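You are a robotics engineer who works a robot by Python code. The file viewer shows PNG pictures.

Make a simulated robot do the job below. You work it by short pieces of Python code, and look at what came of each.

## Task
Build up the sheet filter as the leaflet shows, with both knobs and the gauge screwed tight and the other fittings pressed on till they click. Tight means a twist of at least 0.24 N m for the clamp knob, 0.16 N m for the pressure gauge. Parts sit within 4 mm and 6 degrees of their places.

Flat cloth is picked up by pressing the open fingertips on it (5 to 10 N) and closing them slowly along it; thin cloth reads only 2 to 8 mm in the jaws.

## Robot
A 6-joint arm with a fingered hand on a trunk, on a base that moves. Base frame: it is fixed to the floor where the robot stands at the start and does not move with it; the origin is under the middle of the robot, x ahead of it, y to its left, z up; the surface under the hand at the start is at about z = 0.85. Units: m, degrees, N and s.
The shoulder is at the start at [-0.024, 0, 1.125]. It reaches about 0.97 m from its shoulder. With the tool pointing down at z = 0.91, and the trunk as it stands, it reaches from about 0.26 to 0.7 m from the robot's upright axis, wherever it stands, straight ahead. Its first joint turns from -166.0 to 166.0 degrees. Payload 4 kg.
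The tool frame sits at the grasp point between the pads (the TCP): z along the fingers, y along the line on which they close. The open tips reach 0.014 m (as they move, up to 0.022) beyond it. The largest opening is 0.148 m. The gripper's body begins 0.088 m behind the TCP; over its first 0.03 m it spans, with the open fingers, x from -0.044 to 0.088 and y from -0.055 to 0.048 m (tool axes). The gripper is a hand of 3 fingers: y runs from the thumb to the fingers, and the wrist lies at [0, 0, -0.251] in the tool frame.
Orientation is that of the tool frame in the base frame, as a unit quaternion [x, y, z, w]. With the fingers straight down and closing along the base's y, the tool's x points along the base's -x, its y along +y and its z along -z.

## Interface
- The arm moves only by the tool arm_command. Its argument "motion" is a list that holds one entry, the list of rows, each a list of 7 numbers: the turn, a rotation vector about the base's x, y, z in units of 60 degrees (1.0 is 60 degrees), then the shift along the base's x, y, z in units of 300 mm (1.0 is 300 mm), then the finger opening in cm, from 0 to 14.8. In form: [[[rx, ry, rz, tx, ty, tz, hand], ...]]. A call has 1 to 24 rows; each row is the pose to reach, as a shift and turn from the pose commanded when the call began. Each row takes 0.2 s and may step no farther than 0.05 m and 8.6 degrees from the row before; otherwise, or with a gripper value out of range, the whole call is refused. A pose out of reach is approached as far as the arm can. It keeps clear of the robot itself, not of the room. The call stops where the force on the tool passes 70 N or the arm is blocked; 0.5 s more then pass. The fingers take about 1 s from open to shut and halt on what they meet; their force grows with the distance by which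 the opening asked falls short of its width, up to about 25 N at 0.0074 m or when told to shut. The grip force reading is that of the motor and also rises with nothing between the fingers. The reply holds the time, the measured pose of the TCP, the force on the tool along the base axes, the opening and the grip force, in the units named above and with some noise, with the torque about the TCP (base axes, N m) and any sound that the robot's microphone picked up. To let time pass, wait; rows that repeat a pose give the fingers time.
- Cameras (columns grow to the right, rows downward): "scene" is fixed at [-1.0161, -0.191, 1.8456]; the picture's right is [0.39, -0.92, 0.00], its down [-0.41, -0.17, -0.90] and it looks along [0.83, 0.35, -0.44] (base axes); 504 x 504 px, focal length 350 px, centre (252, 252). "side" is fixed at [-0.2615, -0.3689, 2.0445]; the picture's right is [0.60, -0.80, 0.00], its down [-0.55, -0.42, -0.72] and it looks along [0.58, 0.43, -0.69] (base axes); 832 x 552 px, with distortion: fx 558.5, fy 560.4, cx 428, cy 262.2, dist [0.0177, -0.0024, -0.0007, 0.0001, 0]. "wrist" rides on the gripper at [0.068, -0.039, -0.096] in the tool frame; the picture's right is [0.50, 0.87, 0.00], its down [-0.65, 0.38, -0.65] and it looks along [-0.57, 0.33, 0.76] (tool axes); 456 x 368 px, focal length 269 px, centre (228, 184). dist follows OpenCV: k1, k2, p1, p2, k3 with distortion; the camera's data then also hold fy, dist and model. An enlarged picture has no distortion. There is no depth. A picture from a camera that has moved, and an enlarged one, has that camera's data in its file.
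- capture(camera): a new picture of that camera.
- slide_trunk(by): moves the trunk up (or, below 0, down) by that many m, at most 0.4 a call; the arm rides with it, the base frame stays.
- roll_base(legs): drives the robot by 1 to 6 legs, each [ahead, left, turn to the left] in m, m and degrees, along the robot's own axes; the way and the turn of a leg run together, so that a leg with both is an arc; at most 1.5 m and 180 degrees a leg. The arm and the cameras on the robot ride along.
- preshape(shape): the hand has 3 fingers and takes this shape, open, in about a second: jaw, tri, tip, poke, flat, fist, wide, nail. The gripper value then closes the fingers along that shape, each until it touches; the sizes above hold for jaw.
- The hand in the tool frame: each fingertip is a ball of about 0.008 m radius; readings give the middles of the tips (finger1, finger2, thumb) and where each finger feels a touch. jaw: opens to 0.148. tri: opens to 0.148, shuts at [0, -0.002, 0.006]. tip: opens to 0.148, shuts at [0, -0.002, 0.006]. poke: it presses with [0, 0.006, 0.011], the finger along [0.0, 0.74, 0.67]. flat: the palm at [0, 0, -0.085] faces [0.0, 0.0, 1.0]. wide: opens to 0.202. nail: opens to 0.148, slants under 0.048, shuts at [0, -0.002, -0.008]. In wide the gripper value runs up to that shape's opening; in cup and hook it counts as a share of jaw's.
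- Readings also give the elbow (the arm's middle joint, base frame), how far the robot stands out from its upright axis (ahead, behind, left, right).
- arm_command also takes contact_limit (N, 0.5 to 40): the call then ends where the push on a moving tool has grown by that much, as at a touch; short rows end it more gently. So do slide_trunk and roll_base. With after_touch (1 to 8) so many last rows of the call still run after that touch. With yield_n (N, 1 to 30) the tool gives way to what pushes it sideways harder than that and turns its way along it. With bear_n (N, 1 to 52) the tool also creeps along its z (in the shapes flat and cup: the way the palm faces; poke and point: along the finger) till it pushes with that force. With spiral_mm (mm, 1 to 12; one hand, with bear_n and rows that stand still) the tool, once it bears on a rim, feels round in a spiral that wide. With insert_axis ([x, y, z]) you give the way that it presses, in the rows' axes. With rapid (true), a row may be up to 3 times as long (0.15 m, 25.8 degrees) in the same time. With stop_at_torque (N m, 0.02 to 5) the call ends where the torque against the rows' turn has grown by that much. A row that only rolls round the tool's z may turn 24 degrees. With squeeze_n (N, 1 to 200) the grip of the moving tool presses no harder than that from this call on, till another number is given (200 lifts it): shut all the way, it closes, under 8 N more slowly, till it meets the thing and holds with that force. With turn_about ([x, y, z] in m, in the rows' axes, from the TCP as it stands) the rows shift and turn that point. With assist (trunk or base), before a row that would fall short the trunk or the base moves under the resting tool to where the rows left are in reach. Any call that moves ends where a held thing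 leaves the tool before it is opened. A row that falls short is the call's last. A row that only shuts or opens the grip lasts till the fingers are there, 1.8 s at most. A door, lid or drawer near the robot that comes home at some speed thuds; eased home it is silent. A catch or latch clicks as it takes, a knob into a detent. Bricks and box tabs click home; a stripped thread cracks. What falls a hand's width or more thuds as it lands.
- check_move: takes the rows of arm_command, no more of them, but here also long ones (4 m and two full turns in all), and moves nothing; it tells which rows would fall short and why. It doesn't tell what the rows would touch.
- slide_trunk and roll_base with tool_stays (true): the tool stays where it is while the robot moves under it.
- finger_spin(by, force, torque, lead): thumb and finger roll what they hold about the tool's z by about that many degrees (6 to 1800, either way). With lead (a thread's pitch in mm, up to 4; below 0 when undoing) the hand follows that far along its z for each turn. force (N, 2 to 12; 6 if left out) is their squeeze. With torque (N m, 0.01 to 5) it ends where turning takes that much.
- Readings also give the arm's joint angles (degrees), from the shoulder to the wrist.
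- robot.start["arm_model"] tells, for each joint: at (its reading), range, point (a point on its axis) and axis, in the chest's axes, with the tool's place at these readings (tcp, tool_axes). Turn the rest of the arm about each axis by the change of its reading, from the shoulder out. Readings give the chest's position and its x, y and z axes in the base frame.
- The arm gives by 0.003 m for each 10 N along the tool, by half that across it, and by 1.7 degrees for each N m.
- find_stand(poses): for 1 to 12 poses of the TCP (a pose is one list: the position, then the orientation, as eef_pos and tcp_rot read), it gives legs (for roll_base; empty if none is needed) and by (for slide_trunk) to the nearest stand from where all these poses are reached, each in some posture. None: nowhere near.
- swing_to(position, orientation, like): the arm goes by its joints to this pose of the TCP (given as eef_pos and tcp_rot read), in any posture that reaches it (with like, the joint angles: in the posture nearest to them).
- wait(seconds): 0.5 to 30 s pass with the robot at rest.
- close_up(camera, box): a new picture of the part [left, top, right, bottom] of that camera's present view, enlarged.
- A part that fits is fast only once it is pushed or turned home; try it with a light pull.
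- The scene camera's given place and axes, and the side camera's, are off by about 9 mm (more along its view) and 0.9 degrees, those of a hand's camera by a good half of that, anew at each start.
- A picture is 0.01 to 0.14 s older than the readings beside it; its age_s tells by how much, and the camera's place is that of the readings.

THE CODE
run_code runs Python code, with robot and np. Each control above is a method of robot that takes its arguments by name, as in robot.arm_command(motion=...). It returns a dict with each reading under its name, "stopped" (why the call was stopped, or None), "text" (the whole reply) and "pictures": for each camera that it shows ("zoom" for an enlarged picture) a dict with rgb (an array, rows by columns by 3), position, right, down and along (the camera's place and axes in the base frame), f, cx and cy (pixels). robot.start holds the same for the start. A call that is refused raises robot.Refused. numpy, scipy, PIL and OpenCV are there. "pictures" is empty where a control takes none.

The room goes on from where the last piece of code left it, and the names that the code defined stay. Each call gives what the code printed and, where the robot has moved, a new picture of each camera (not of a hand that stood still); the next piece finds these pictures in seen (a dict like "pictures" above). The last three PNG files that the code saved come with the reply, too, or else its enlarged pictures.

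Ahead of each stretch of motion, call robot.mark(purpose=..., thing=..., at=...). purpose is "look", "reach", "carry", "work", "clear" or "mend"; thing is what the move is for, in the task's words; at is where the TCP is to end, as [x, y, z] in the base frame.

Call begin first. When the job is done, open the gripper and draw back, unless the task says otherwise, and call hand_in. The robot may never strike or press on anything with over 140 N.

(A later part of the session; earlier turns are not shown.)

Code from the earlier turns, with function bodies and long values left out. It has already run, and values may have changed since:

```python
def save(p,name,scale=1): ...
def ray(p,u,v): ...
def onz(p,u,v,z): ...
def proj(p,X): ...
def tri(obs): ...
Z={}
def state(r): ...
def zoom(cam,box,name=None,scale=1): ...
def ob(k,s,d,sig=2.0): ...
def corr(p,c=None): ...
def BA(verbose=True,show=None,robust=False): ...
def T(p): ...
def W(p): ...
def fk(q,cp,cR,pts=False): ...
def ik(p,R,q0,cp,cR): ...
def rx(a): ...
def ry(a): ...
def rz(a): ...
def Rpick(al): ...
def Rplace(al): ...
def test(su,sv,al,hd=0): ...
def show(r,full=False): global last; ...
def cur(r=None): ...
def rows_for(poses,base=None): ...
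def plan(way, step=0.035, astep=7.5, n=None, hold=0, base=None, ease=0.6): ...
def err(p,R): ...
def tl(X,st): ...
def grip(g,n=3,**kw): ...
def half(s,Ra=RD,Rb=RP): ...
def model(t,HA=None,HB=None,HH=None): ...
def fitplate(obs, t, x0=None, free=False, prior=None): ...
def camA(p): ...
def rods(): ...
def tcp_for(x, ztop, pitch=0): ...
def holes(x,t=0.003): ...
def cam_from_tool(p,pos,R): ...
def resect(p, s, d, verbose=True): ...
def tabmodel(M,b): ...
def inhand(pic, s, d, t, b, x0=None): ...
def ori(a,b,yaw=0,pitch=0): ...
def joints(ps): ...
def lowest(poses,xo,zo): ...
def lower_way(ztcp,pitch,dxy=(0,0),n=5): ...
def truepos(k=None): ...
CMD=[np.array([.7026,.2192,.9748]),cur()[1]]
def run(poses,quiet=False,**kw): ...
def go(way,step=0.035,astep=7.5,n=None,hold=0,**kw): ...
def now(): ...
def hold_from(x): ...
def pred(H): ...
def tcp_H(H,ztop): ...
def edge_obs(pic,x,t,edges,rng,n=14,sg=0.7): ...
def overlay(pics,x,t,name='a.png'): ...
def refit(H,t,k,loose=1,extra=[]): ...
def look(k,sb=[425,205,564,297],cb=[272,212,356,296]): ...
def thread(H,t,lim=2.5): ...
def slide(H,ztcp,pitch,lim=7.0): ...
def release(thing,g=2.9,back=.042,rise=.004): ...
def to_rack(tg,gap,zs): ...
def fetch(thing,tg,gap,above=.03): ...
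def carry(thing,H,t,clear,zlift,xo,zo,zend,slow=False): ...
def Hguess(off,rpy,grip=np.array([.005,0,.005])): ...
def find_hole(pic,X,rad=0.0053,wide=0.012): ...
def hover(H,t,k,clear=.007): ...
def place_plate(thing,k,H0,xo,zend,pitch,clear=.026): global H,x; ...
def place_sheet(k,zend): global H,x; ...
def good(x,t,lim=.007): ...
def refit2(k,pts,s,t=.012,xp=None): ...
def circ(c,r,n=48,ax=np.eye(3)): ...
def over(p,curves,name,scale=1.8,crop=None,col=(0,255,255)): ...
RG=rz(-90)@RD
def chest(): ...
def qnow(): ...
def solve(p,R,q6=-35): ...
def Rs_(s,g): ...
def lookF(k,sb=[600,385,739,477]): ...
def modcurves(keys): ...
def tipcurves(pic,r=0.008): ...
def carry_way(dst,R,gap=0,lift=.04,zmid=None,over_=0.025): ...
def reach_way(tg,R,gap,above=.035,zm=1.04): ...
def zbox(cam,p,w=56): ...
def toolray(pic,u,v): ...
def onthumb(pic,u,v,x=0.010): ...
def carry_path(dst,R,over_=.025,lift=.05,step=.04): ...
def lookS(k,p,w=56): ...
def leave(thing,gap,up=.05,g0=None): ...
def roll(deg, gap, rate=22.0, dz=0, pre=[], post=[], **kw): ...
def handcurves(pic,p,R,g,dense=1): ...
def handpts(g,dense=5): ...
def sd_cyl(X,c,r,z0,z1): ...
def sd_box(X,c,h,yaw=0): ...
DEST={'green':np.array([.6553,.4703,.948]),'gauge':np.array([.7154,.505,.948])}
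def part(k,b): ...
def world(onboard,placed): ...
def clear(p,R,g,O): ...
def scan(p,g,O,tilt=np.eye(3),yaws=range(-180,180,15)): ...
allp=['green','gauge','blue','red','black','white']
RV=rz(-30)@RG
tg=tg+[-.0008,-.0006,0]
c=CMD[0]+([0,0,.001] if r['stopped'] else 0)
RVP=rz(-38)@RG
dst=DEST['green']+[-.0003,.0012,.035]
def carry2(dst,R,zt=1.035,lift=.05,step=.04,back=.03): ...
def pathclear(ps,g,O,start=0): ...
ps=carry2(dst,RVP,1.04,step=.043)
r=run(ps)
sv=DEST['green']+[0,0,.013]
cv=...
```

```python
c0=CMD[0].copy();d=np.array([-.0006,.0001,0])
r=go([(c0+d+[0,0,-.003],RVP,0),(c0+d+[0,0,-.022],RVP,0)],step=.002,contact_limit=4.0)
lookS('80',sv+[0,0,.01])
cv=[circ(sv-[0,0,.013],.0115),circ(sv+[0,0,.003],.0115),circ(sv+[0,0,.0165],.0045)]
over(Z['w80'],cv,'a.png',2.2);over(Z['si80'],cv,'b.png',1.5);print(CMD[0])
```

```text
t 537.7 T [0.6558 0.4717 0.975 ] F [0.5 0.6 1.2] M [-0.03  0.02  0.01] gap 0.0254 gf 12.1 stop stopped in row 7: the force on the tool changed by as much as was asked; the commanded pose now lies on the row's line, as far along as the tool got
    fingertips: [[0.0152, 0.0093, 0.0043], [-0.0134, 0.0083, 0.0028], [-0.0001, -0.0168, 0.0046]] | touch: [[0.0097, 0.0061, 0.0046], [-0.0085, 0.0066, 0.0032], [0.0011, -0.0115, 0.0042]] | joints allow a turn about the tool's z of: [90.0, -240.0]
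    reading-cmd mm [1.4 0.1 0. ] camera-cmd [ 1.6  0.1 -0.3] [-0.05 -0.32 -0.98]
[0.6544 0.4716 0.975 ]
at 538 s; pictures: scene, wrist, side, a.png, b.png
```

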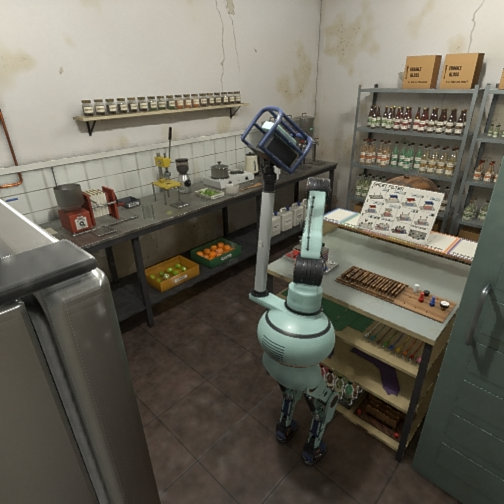

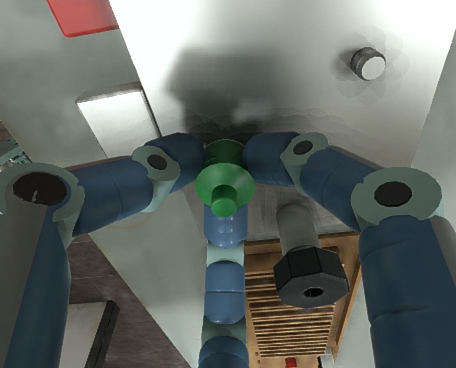

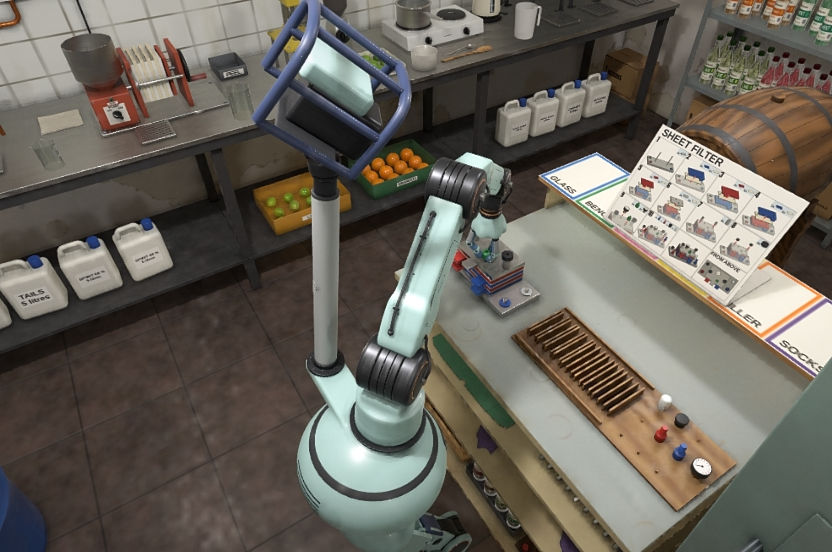

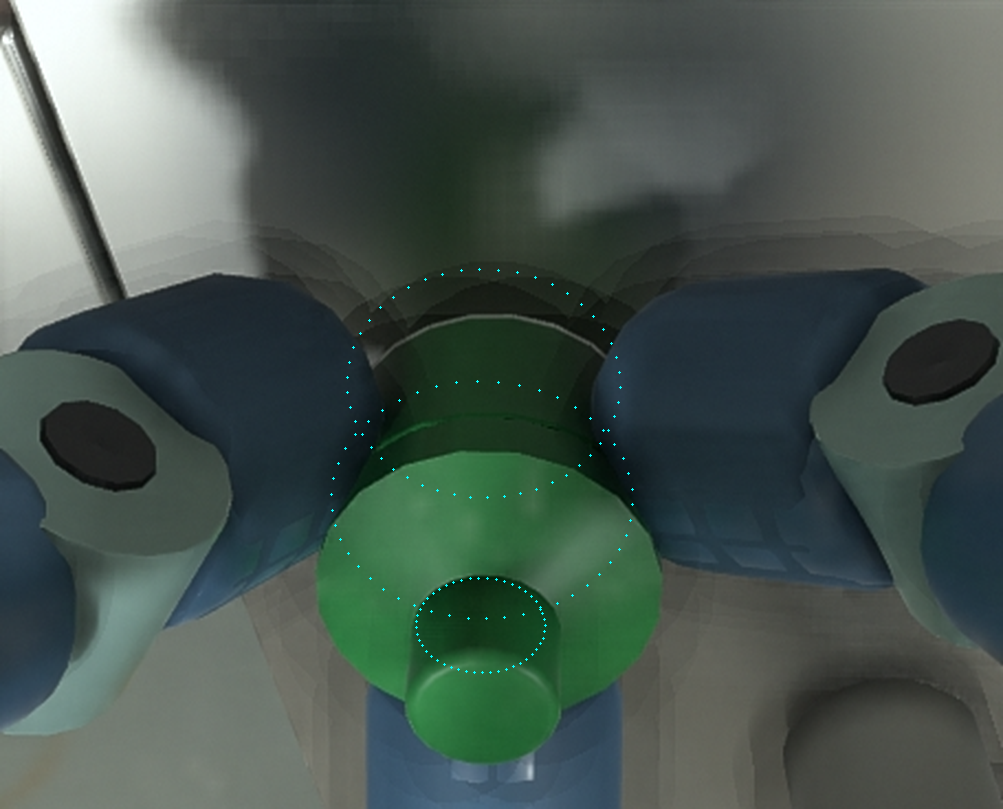

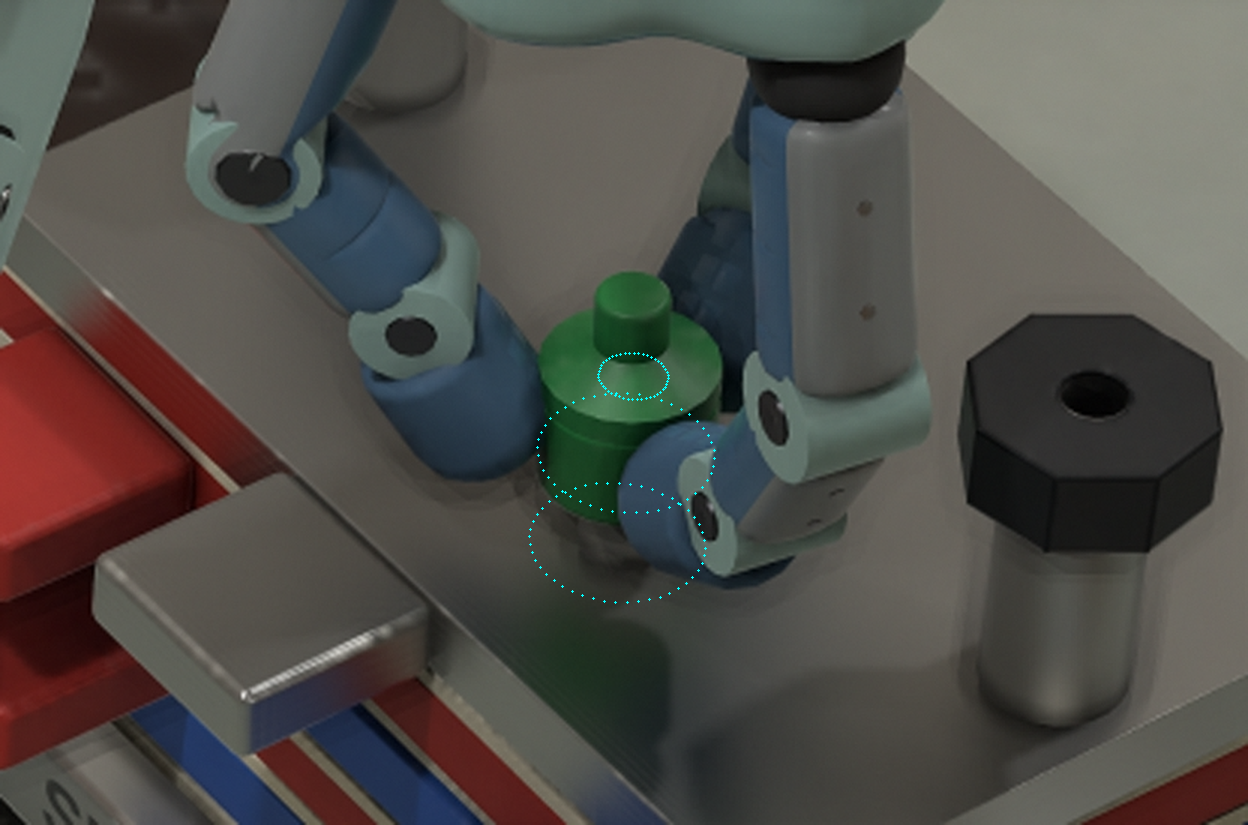

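```python
c0=CMD[0].copy();d=np.array([-.0007,-.0019,0])
ps=[(c0+d*.6+[0,0,.0008],RVP,0),(c0+d+[0,0,.0008],RVP,0)]+[(c0+d+[0,0,-.0018*i],RVP,0) for i in range(1,9)]
r=run(ps,contact_limit=4.0)
lookS('81',sv+[0,0,.01])
over(Z['w81'],cv,'a.png',2.2);over(Z['si81'],cv,'b.png',1.5);print(CMD[0])
```

```text
t 540.6 T [0.654  0.4685 0.9622] F [-0.7 -0.7  7.2] M [ 0.06 -0.06 -0.01] gap 0.0188 gf 8.8 stop stopped in row 10: the force on the tool changed by as much as was asked; the commanded pose now lies on the row's line, as far along as the tool got
    fingertips: [[0.0126, 0.0081, 0.0049], [-0.0107, 0.0035, 0.0026], [-0.0005, -0.0151, 0.0042]] | touch: [[0.0111, 0.0072, 0.0065], [-0.0073, 0.0043, 0.0031], [0.0001, -0.0115, 0.0034]] | joints allow a turn about the tool's z of: [90.0, -240.0]
    reading-cmd mm [ 0.3 -1.2  0. ] camera-cmd [-1.1 -0.3  1.2] [ 0.11 -0.34 -0.98]
[0.6537 0.4697 0.9622]
at 541 s; pictures: scene, wrist, side, a.png, b.png
```

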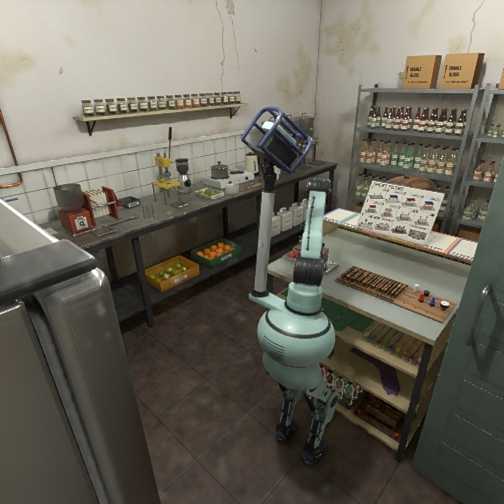

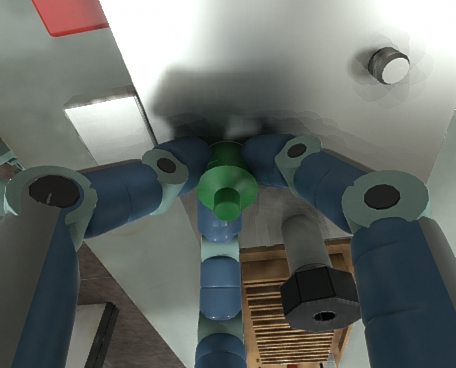

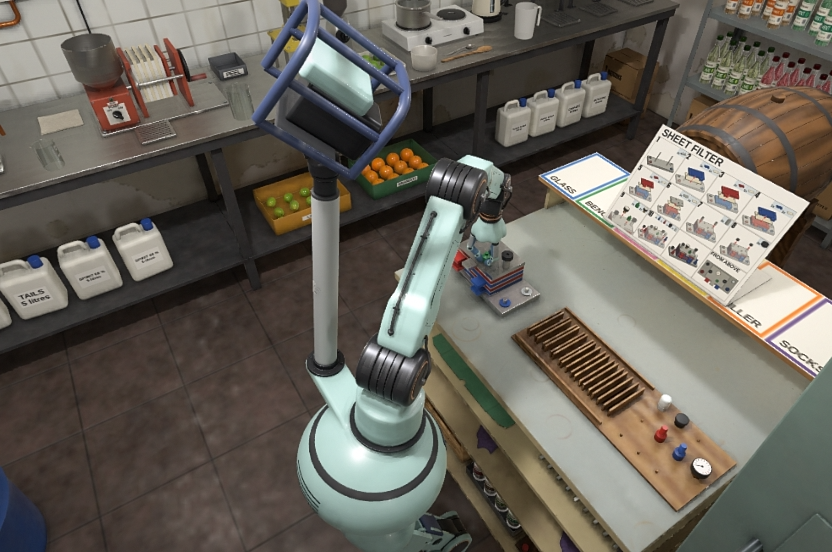

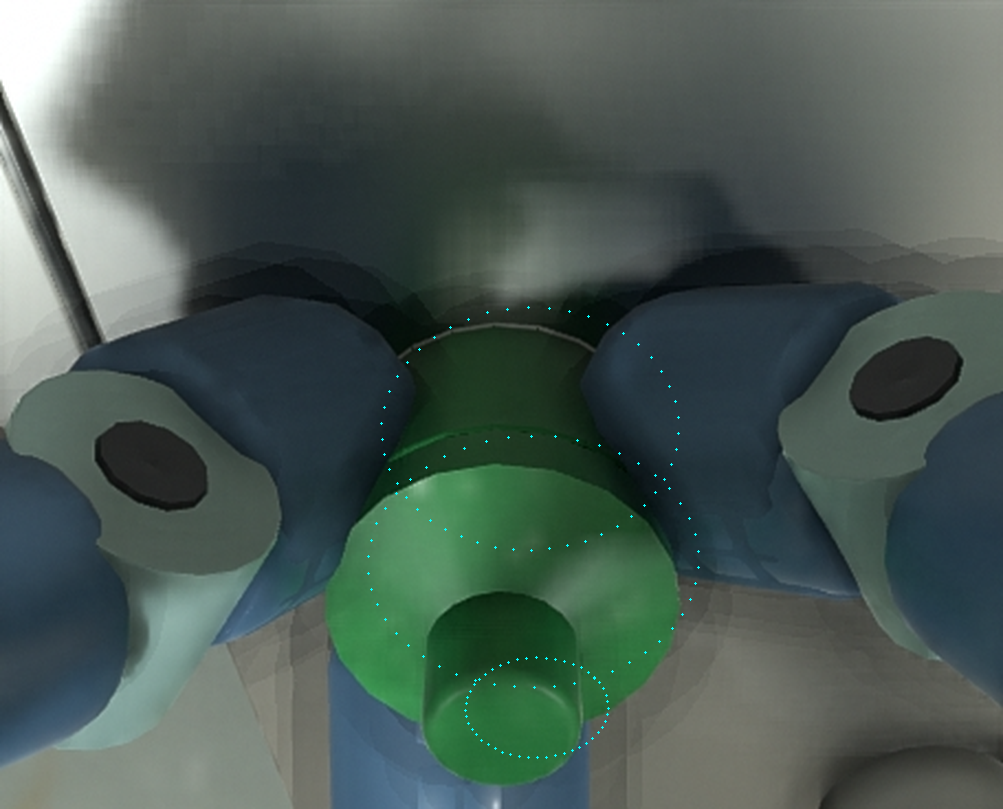

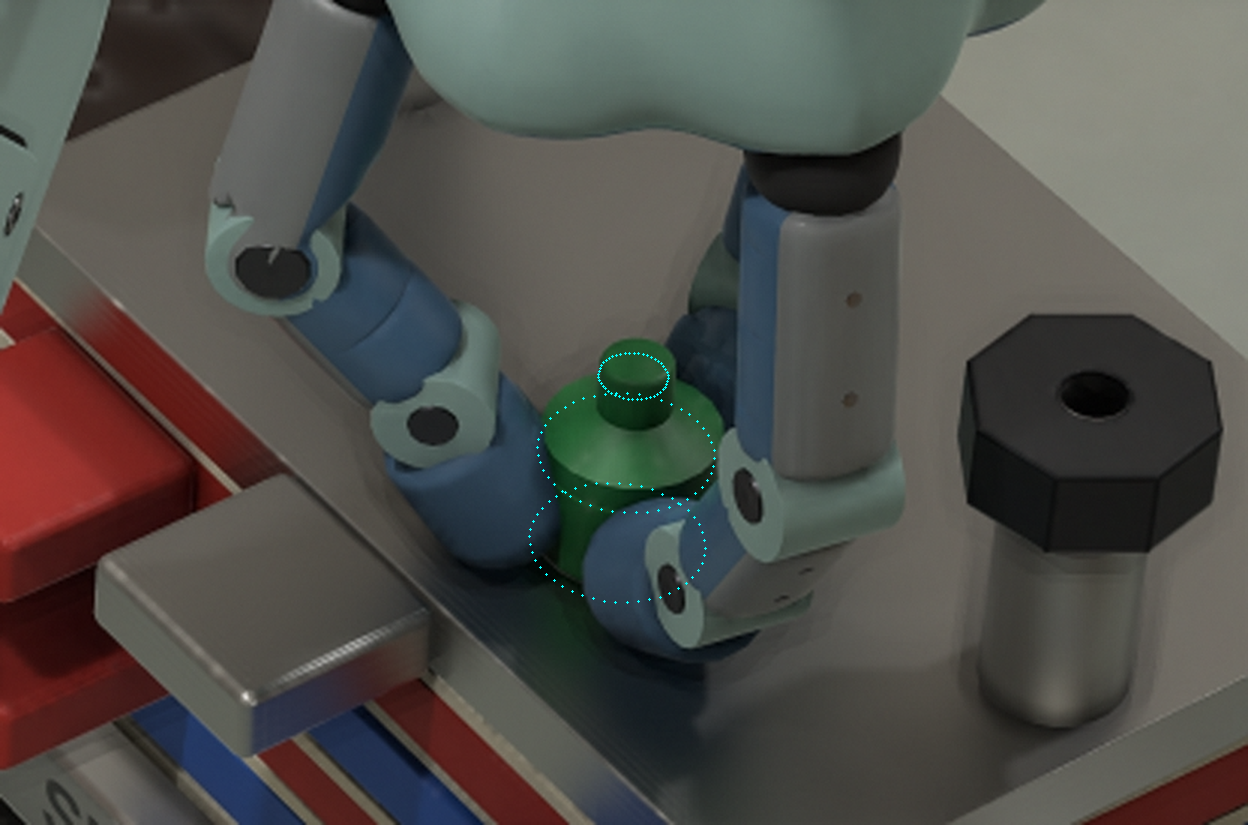

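```python
robot.mark(purpose='work',thing='green vent',at=W(DEST['green']+[0,0,.012]).tolist())
c0=CMD[0].copy()
r=run([(c0+[0,0,-.001*i],RVP,0) for i in range(1,9)],contact_limit=16.0)
print(r['text'])
lookS('82',sv+[0,0,.01])
over(Z['w82'],cv,'a.png',2.2);over(Z['si82'],cv,'b.png',1.5);print(CMD[0])
```

```text
t 543.4 T [0.6545 0.4691 0.9611] F [-4.  -2.6 23.3] M [ 0.18 -0.07  0.1 ] gap 0.0192 gf 12.2 stop None
    fingertips: [[0.0124, 0.0104, 0.0036], [-0.0107, 0.0003, 0.0021], [0.0001, -0.0119, 0.0024]] | joints allow a turn about the tool's z of: [90.0, -240.0]
    reading-cmd mm [ 0.8 -0.6  6.9] camera-cmd [ 0.5 -0.9  6.3] [ 0.41 -0.55 -0.98]
t: 543.4
eef_pos: [0.7791, 0.2034, 0.9611]
tcp_rot: [0.966, 0.259, 0.006, 0.0]
wrist_force: [-4.7, -1.0, 23.3]
torque: [0.14, -0.13, 0.1]
finger_gap: 0.0192
gripper_force: 12.2
shape: tip
fingertips: [[0.0124, 0.0104, 0.0036], [-0.0107, 0.0003, 0.0021], [0.0001, -0.0119, 0.0024]]
joint angles: [-33.2, 31.3, 0.0, 91.2, -5.3, 50.7, 75.7]
elbow: [0.4939, 0.1272, 1.3975]
joints allow a turn about the tool's z of: [90.0, -240.0]
trunk travel left (down, up): [-0.275, 0.042]
robot x, y, heading: [0.2621, 0.0802, -20.5]
stands out: [0.502, 0.279, 0.403, 0.26]
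chest position: [0.2077, 0.1004, 1.1296]
chest axes: [[0.9287, -0.3469, -0.1308], [0.35, 0.9367, 0.0009], [0.1222, -0.0466, 0.9914]]
stops so far: 1
[0.6537 0.4697 0.9542]
at 545 s; pictures: scene, wrist, side, a.png, b.png
```

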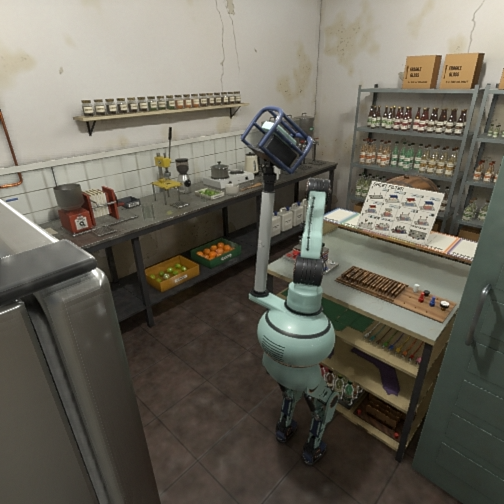

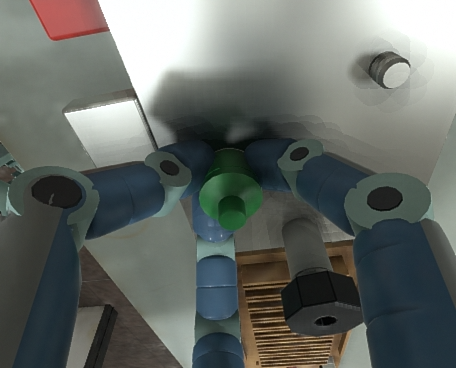

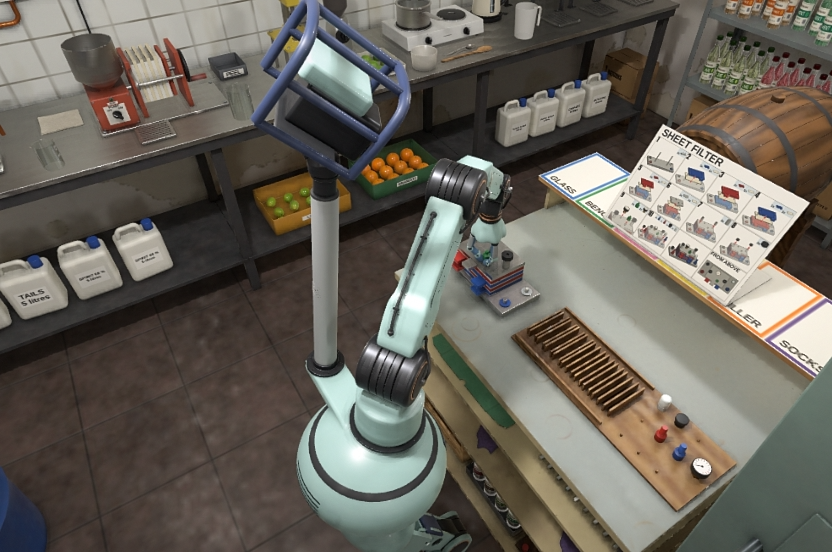

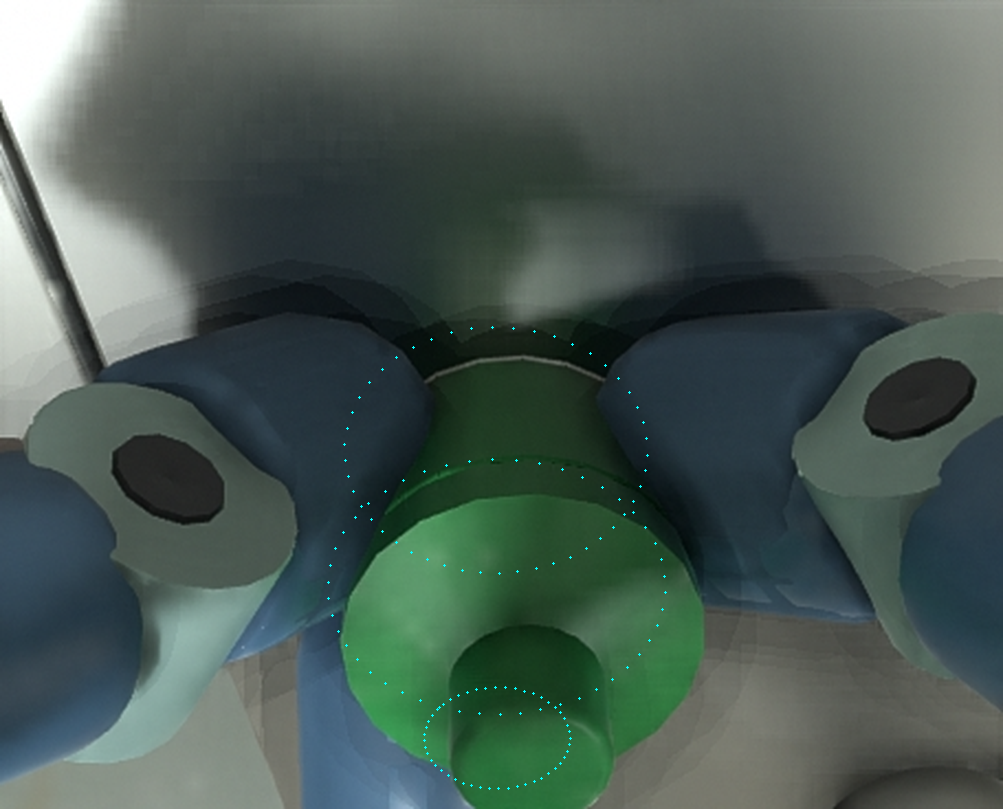

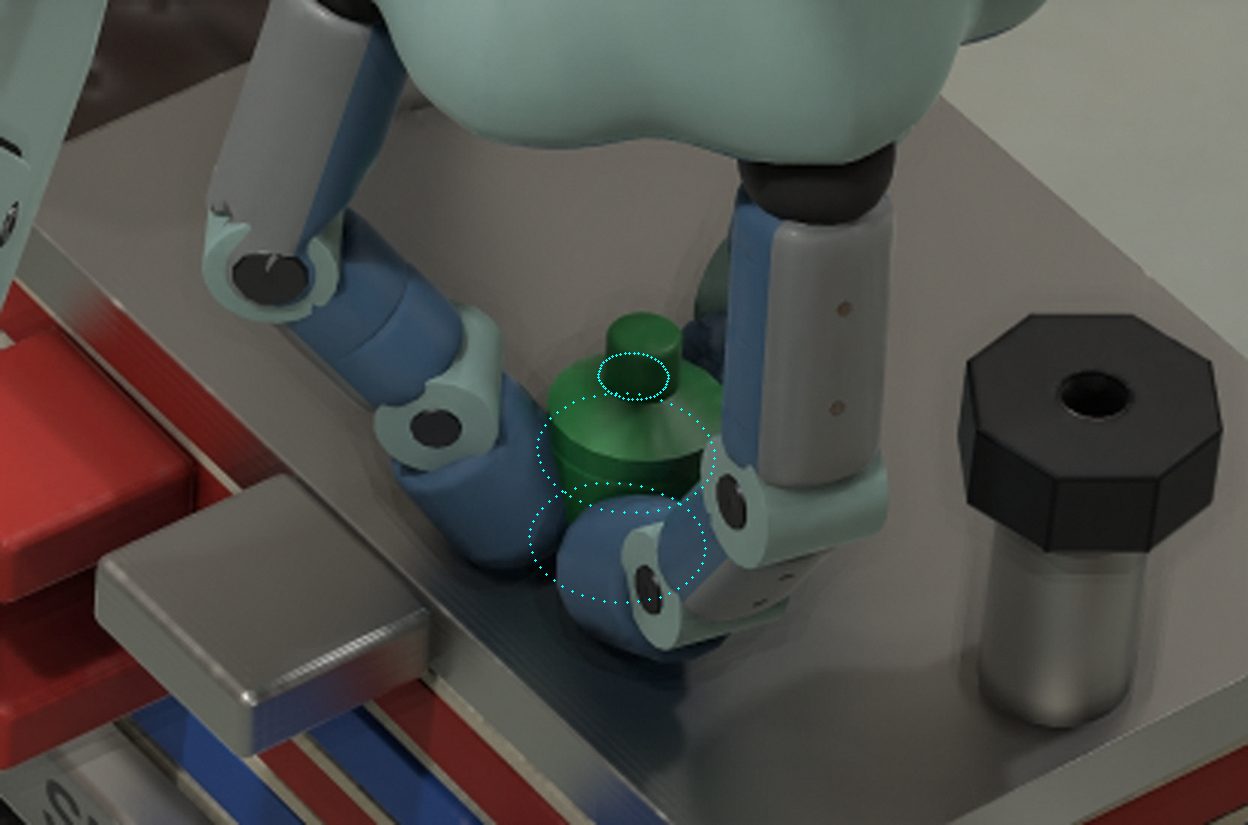

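```python
c=np.array([.6546,.4697,0])
robot.mark(purpose='mend',thing='green vent',at=W(c+[0,0,.992]).tolist())
ps=[(CMD[0]+[0,0,.0065],RVP,0),(CMD[0]+[0,0,.0075],RVP,2.4),(c+[0,0,.963],RVP,3.2),(c+[0,0,.972],RVP,3.2),(c+[0,0,.988],RVP,2.8),(c+[0,0,1.001],RVP,2.0),(c+[0,0,1.003],RVP,1.0),(c+[0,0,1.003],RVP,0)]
r=run(ps)
lookS('83',sv+[0,0,.01])
over(Z['w83'],cv+tipcurves(Z['w83']),'a.png',2.2);over(Z['si83'],cv,'b.png',1.5);print(CMD[0])
```

```text
t 548.8 T [0.6552 0.4686 1.0019] F [ 0.2 -0.2 -0.6] M [ 0.02 -0.02 -0.01] gap 0.0002 gf 12.4 stop None
    fingertips: [[0.0055, 0.0039, 0.0069], [-0.0058, 0.0031, 0.0059], [-0.0002, -0.0072, 0.0062]] | joints allow a turn about the tool's z of: [90.0, -240.0]
    reading-cmd mm [ 0.6 -1.1 -1.1] camera-cmd [ 1.3 -0.7 -0.7] [-0.05 -0.32 -0.98]
[0.6546 0.4697 1.003 ]
at 549 s; pictures: scene, wrist, side, a.png, b.png
```

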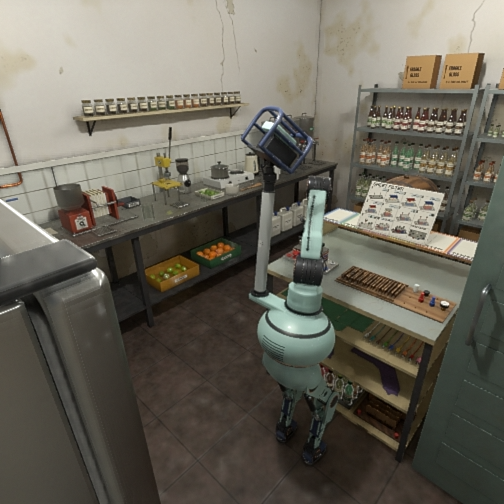

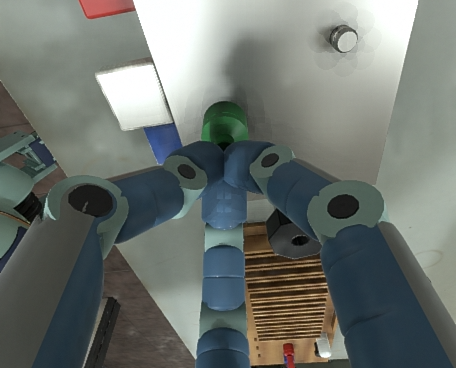

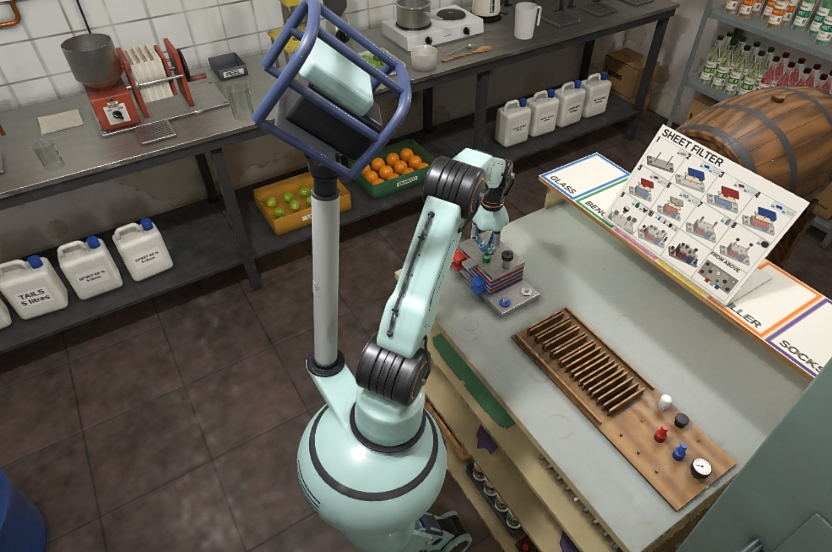

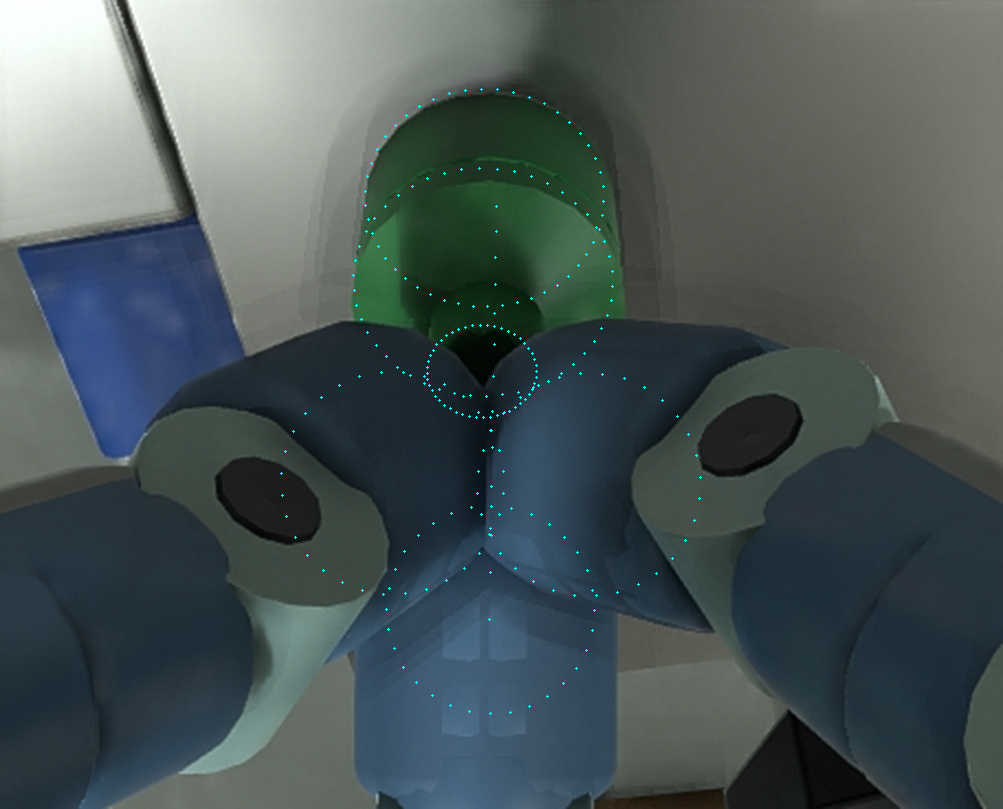

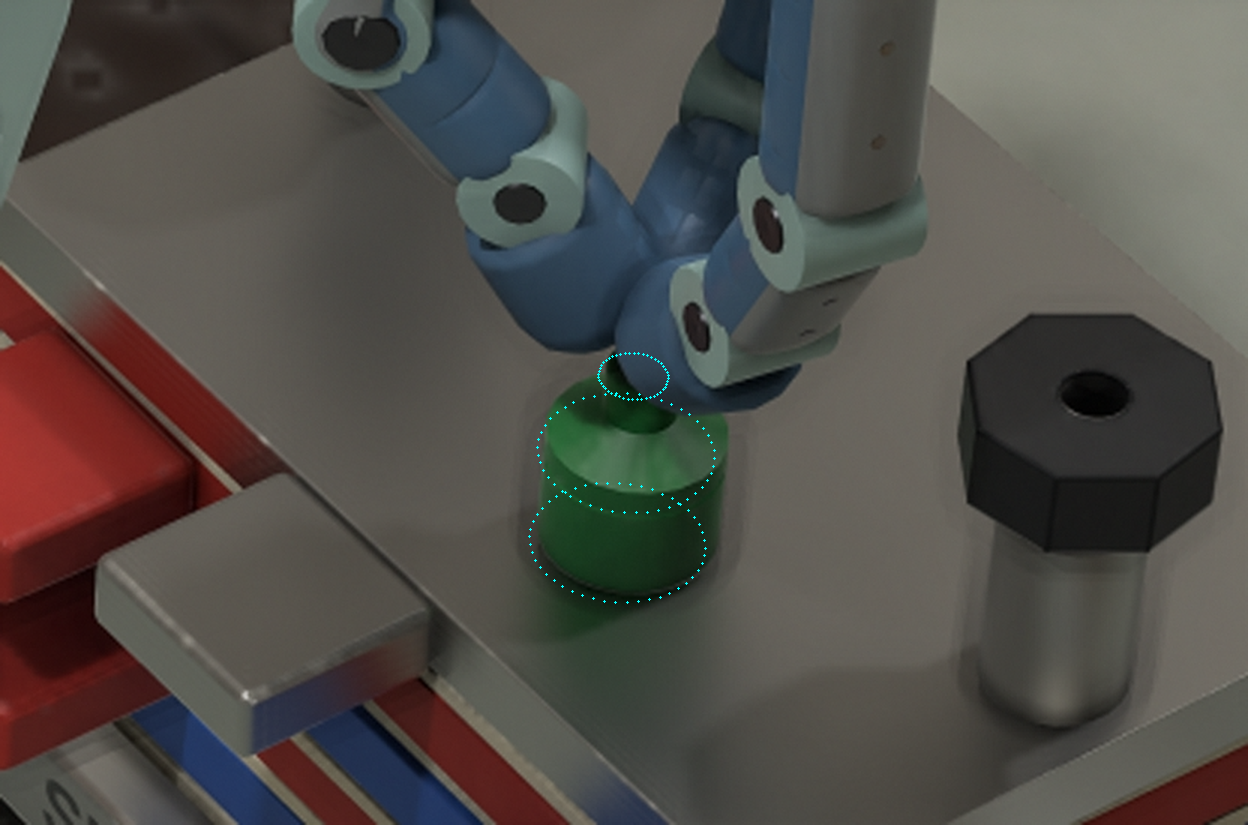

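```python
robot.mark(purpose='work',thing='green vent',at=W(c+[0,0,.990]).tolist())
c0=CMD[0].copy()
r=run([(c0+[0,.0004,-z],RVP,0) for z in [.003,.006]+list(np.arange(.0075,.0225,.0015))],contact_limit=22.0,squeeze_n=25)
print(r['text'])
lookS('84',sv+[0,0,.01])
over(Z['w84'],cv,'a.png',2.2);over(Z['si84'],cv,'b.png',1.5);print(CMD[0])
```

```text
t 551.8 T [0.6566 0.4709 0.9948] F [0.8 0.5 4.2] M [ 0.02 -0.03  0.02] gap 0.0002 gf 24.9 stop stopped in row 12: the force on the tool changed by as much as was asked; the commanded pose now lies on the row's line, as far along as the tool got
    fingertips: [[0.0053, 0.0028, 0.0061], [-0.0057, 0.0034, 0.0055], [0.0001, -0.006, 0.005]] | joints allow a turn about the tool's z of: [90.0, -240.0] | heard: snap
    reading-cmd mm [2.  0.8 0. ] camera-cmd [ 2.6 -1.5 -1.9] [-0.   -0.57 -0.98]
t: 551.8
eef_pos: [0.7817, 0.2043, 0.9948]
tcp_rot: [0.966, 0.259, 0.004, 0.003]
wrist_force: [0.9, 0.2, 4.2]
torque: [0.01, -0.04, 0.02]
finger_gap: 0.0002
gripper_force: 24.9
shape: tip
fingertips: [[0.0053, 0.0028, 0.0061], [-0.0057, 0.0034, 0.0055], [0.0001, -0.006, 0.005]]
joint angles: [-33.5, 28.9, 0.0, 89.3, -5.4, 55.1, 75.9]
elbow: [0.4799, 0.1251, 1.4085]
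joints allow a turn about the tool's z of: [90.0, -240.0]
trunk travel left (down, up): [-0.275, 0.042]
robot x, y, heading: [0.2622, 0.0802, -20.5]
stands out: [0.501, 0.278, 0.404, 0.26]
chest position: [0.209, 0.1005, 1.1292]
chest axes: [[0.9286, -0.3469, -0.1322], [0.3499, 0.9368, 0.0001], [0.1238, -0.0464, 0.9912]]
heard: snap
stops so far: 1
stopped in row 12: the force on the tool changed by as much as was asked; the commanded pose now lies on the row's line, as far along as the tool got
[0.6546 0.4701 0.9948]
at 552 s; pictures: scene, wrist, side, a.png, b.png
```

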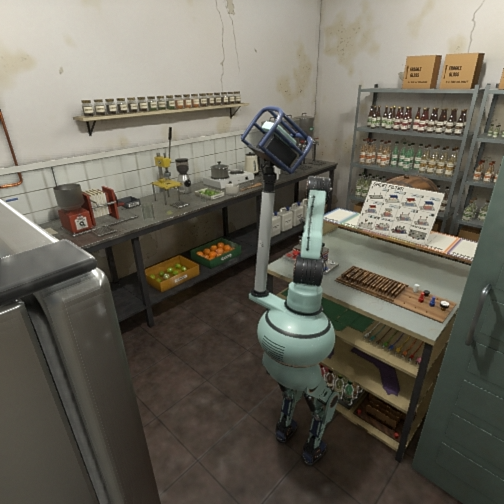

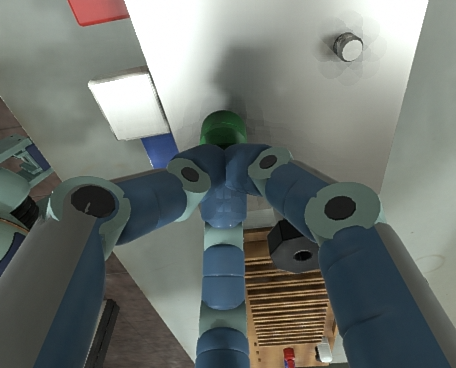

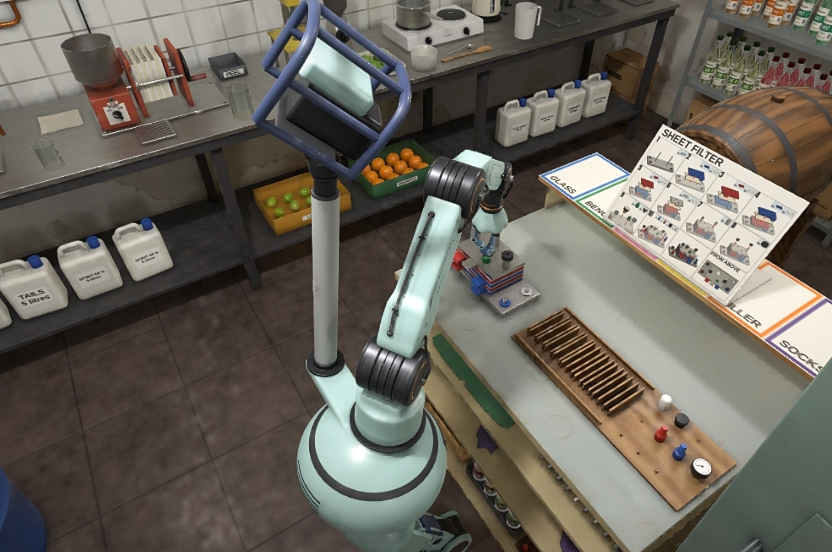

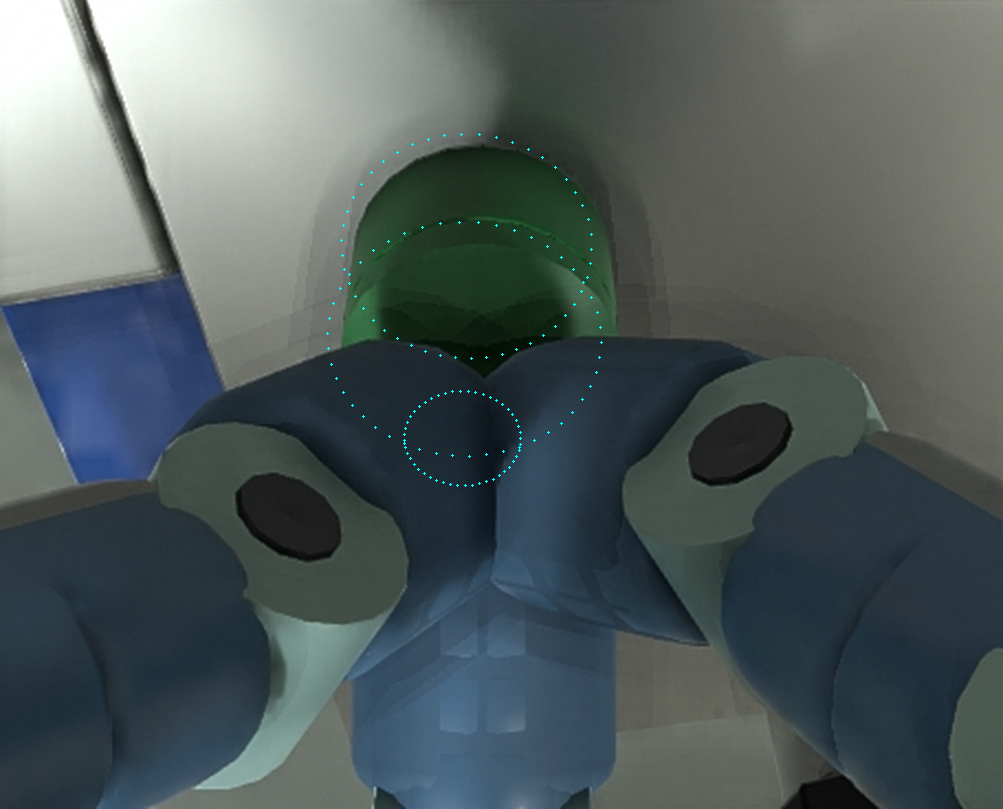

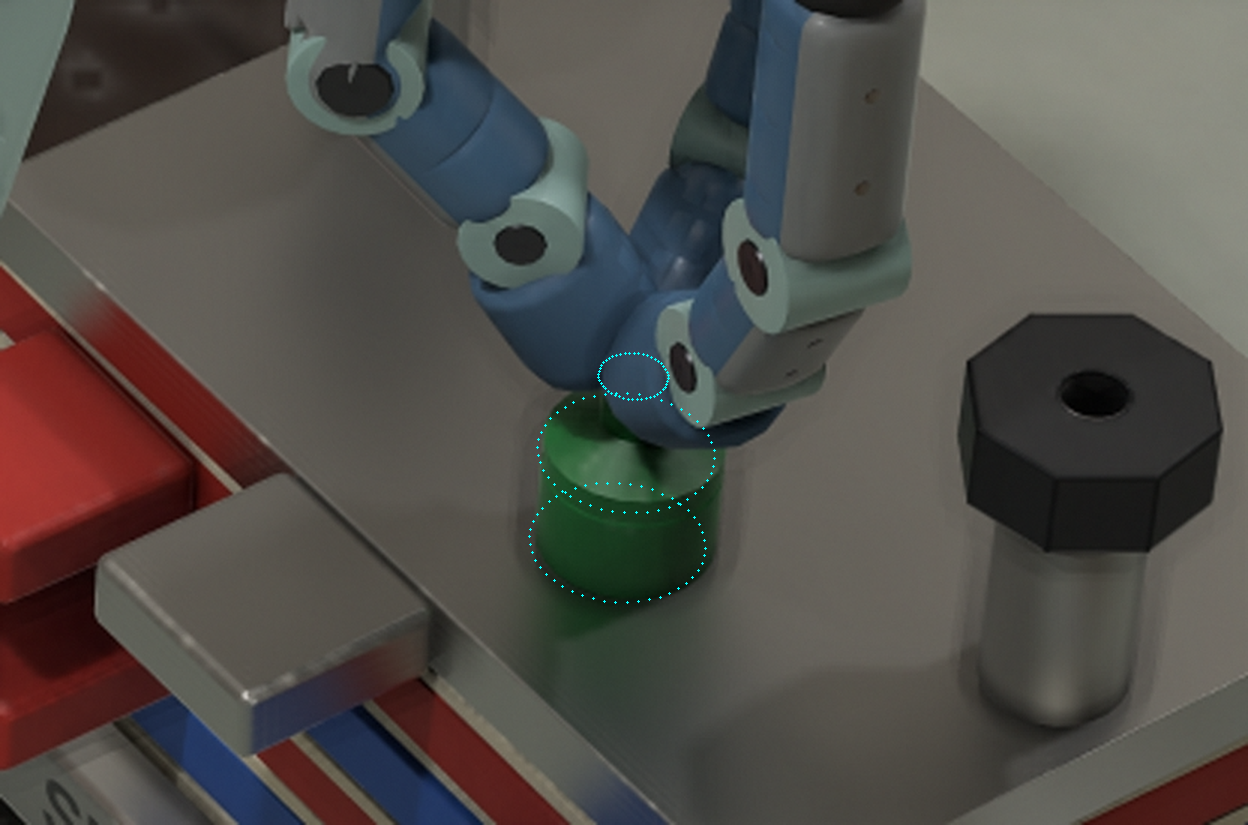

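```python
c=np.array([.6546,.4699,0])
r=run([(c+[0,0,.998],RVP,0.6),(c+[0,0,.997],RVP,1.9),(c+[0,0,.990],RVP,1.9),(c+[0,0,.984],RVP,1.9),(c+[0,0,.984],RVP,0),(c+[0,0,.984],RVP,0),(c+[0,0,.984],RVP,0)],squeeze_n=8)
r=run([(c+[0,0,.984+.0007*i],RVP,0) for i in (1,2,3,3,3)])
lookS('85',sv+[0,0,.01])
over(Z['w85'],cv,'a.png',2.2);over(Z['si85'],cv,'b.png',1.5);print(CMD[0])
```

```text
t 554.3 T [0.6555 0.4699 0.9811] F [0.8 0.4 1.3] M [ 0.02 -0.09  0.01] gap 0.0066 gf 6.1 stop None
    mean force: [0.96, 0.26, 1.02] | fingertips: [[0.0135, 0.007, 0.0074], [-0.0101, 0.0054, 0.0061], [0.0, -0.0113, 0.0056]] | touch: [[0.013, 0.0054, 0.0147], [-0.0094, 0.006, 0.0148], [0.0013, -0.0077, 0.0102]] | joints allow a turn about the tool's z of: [90.0, -240.0]
    reading-cmd mm [ 0.9  0.  -2.9] camera-cmd [-0.1 -1.3 -2.9] [-0.   -0.57 -0.98]
t 555.5 T [0.6547 0.4691 0.9814] F [-0.  -0.4 -0.8] M [-0.12 -0.03 -0.01] gap 0.0057 gf 7.9 stop None
    mean force: [-0.44, -0.13, -2.11] | fingertips: [[0.0125, 0.008, 0.0071], [-0.0101, 0.0054, 0.0061], [0.0, -0.0113, 0.0056]] | touch: [[0.0123, 0.006, 0.0164], [-0.0091, 0.005, 0.0145], [-0.0005, -0.0047, 0.0056]] | joints allow a turn about the tool's z of: [90.0, -240.0]
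    reading-cmd mm [ 0.1 -0.8 -4.7] camera-cmd [ 0.  -1.3 -4.1] [ 0.09  0.07 -0.98]
[0.6546 0.4699 0.9861]
at 556 s; pictures: scene, wrist, side, a.png, b.png
```

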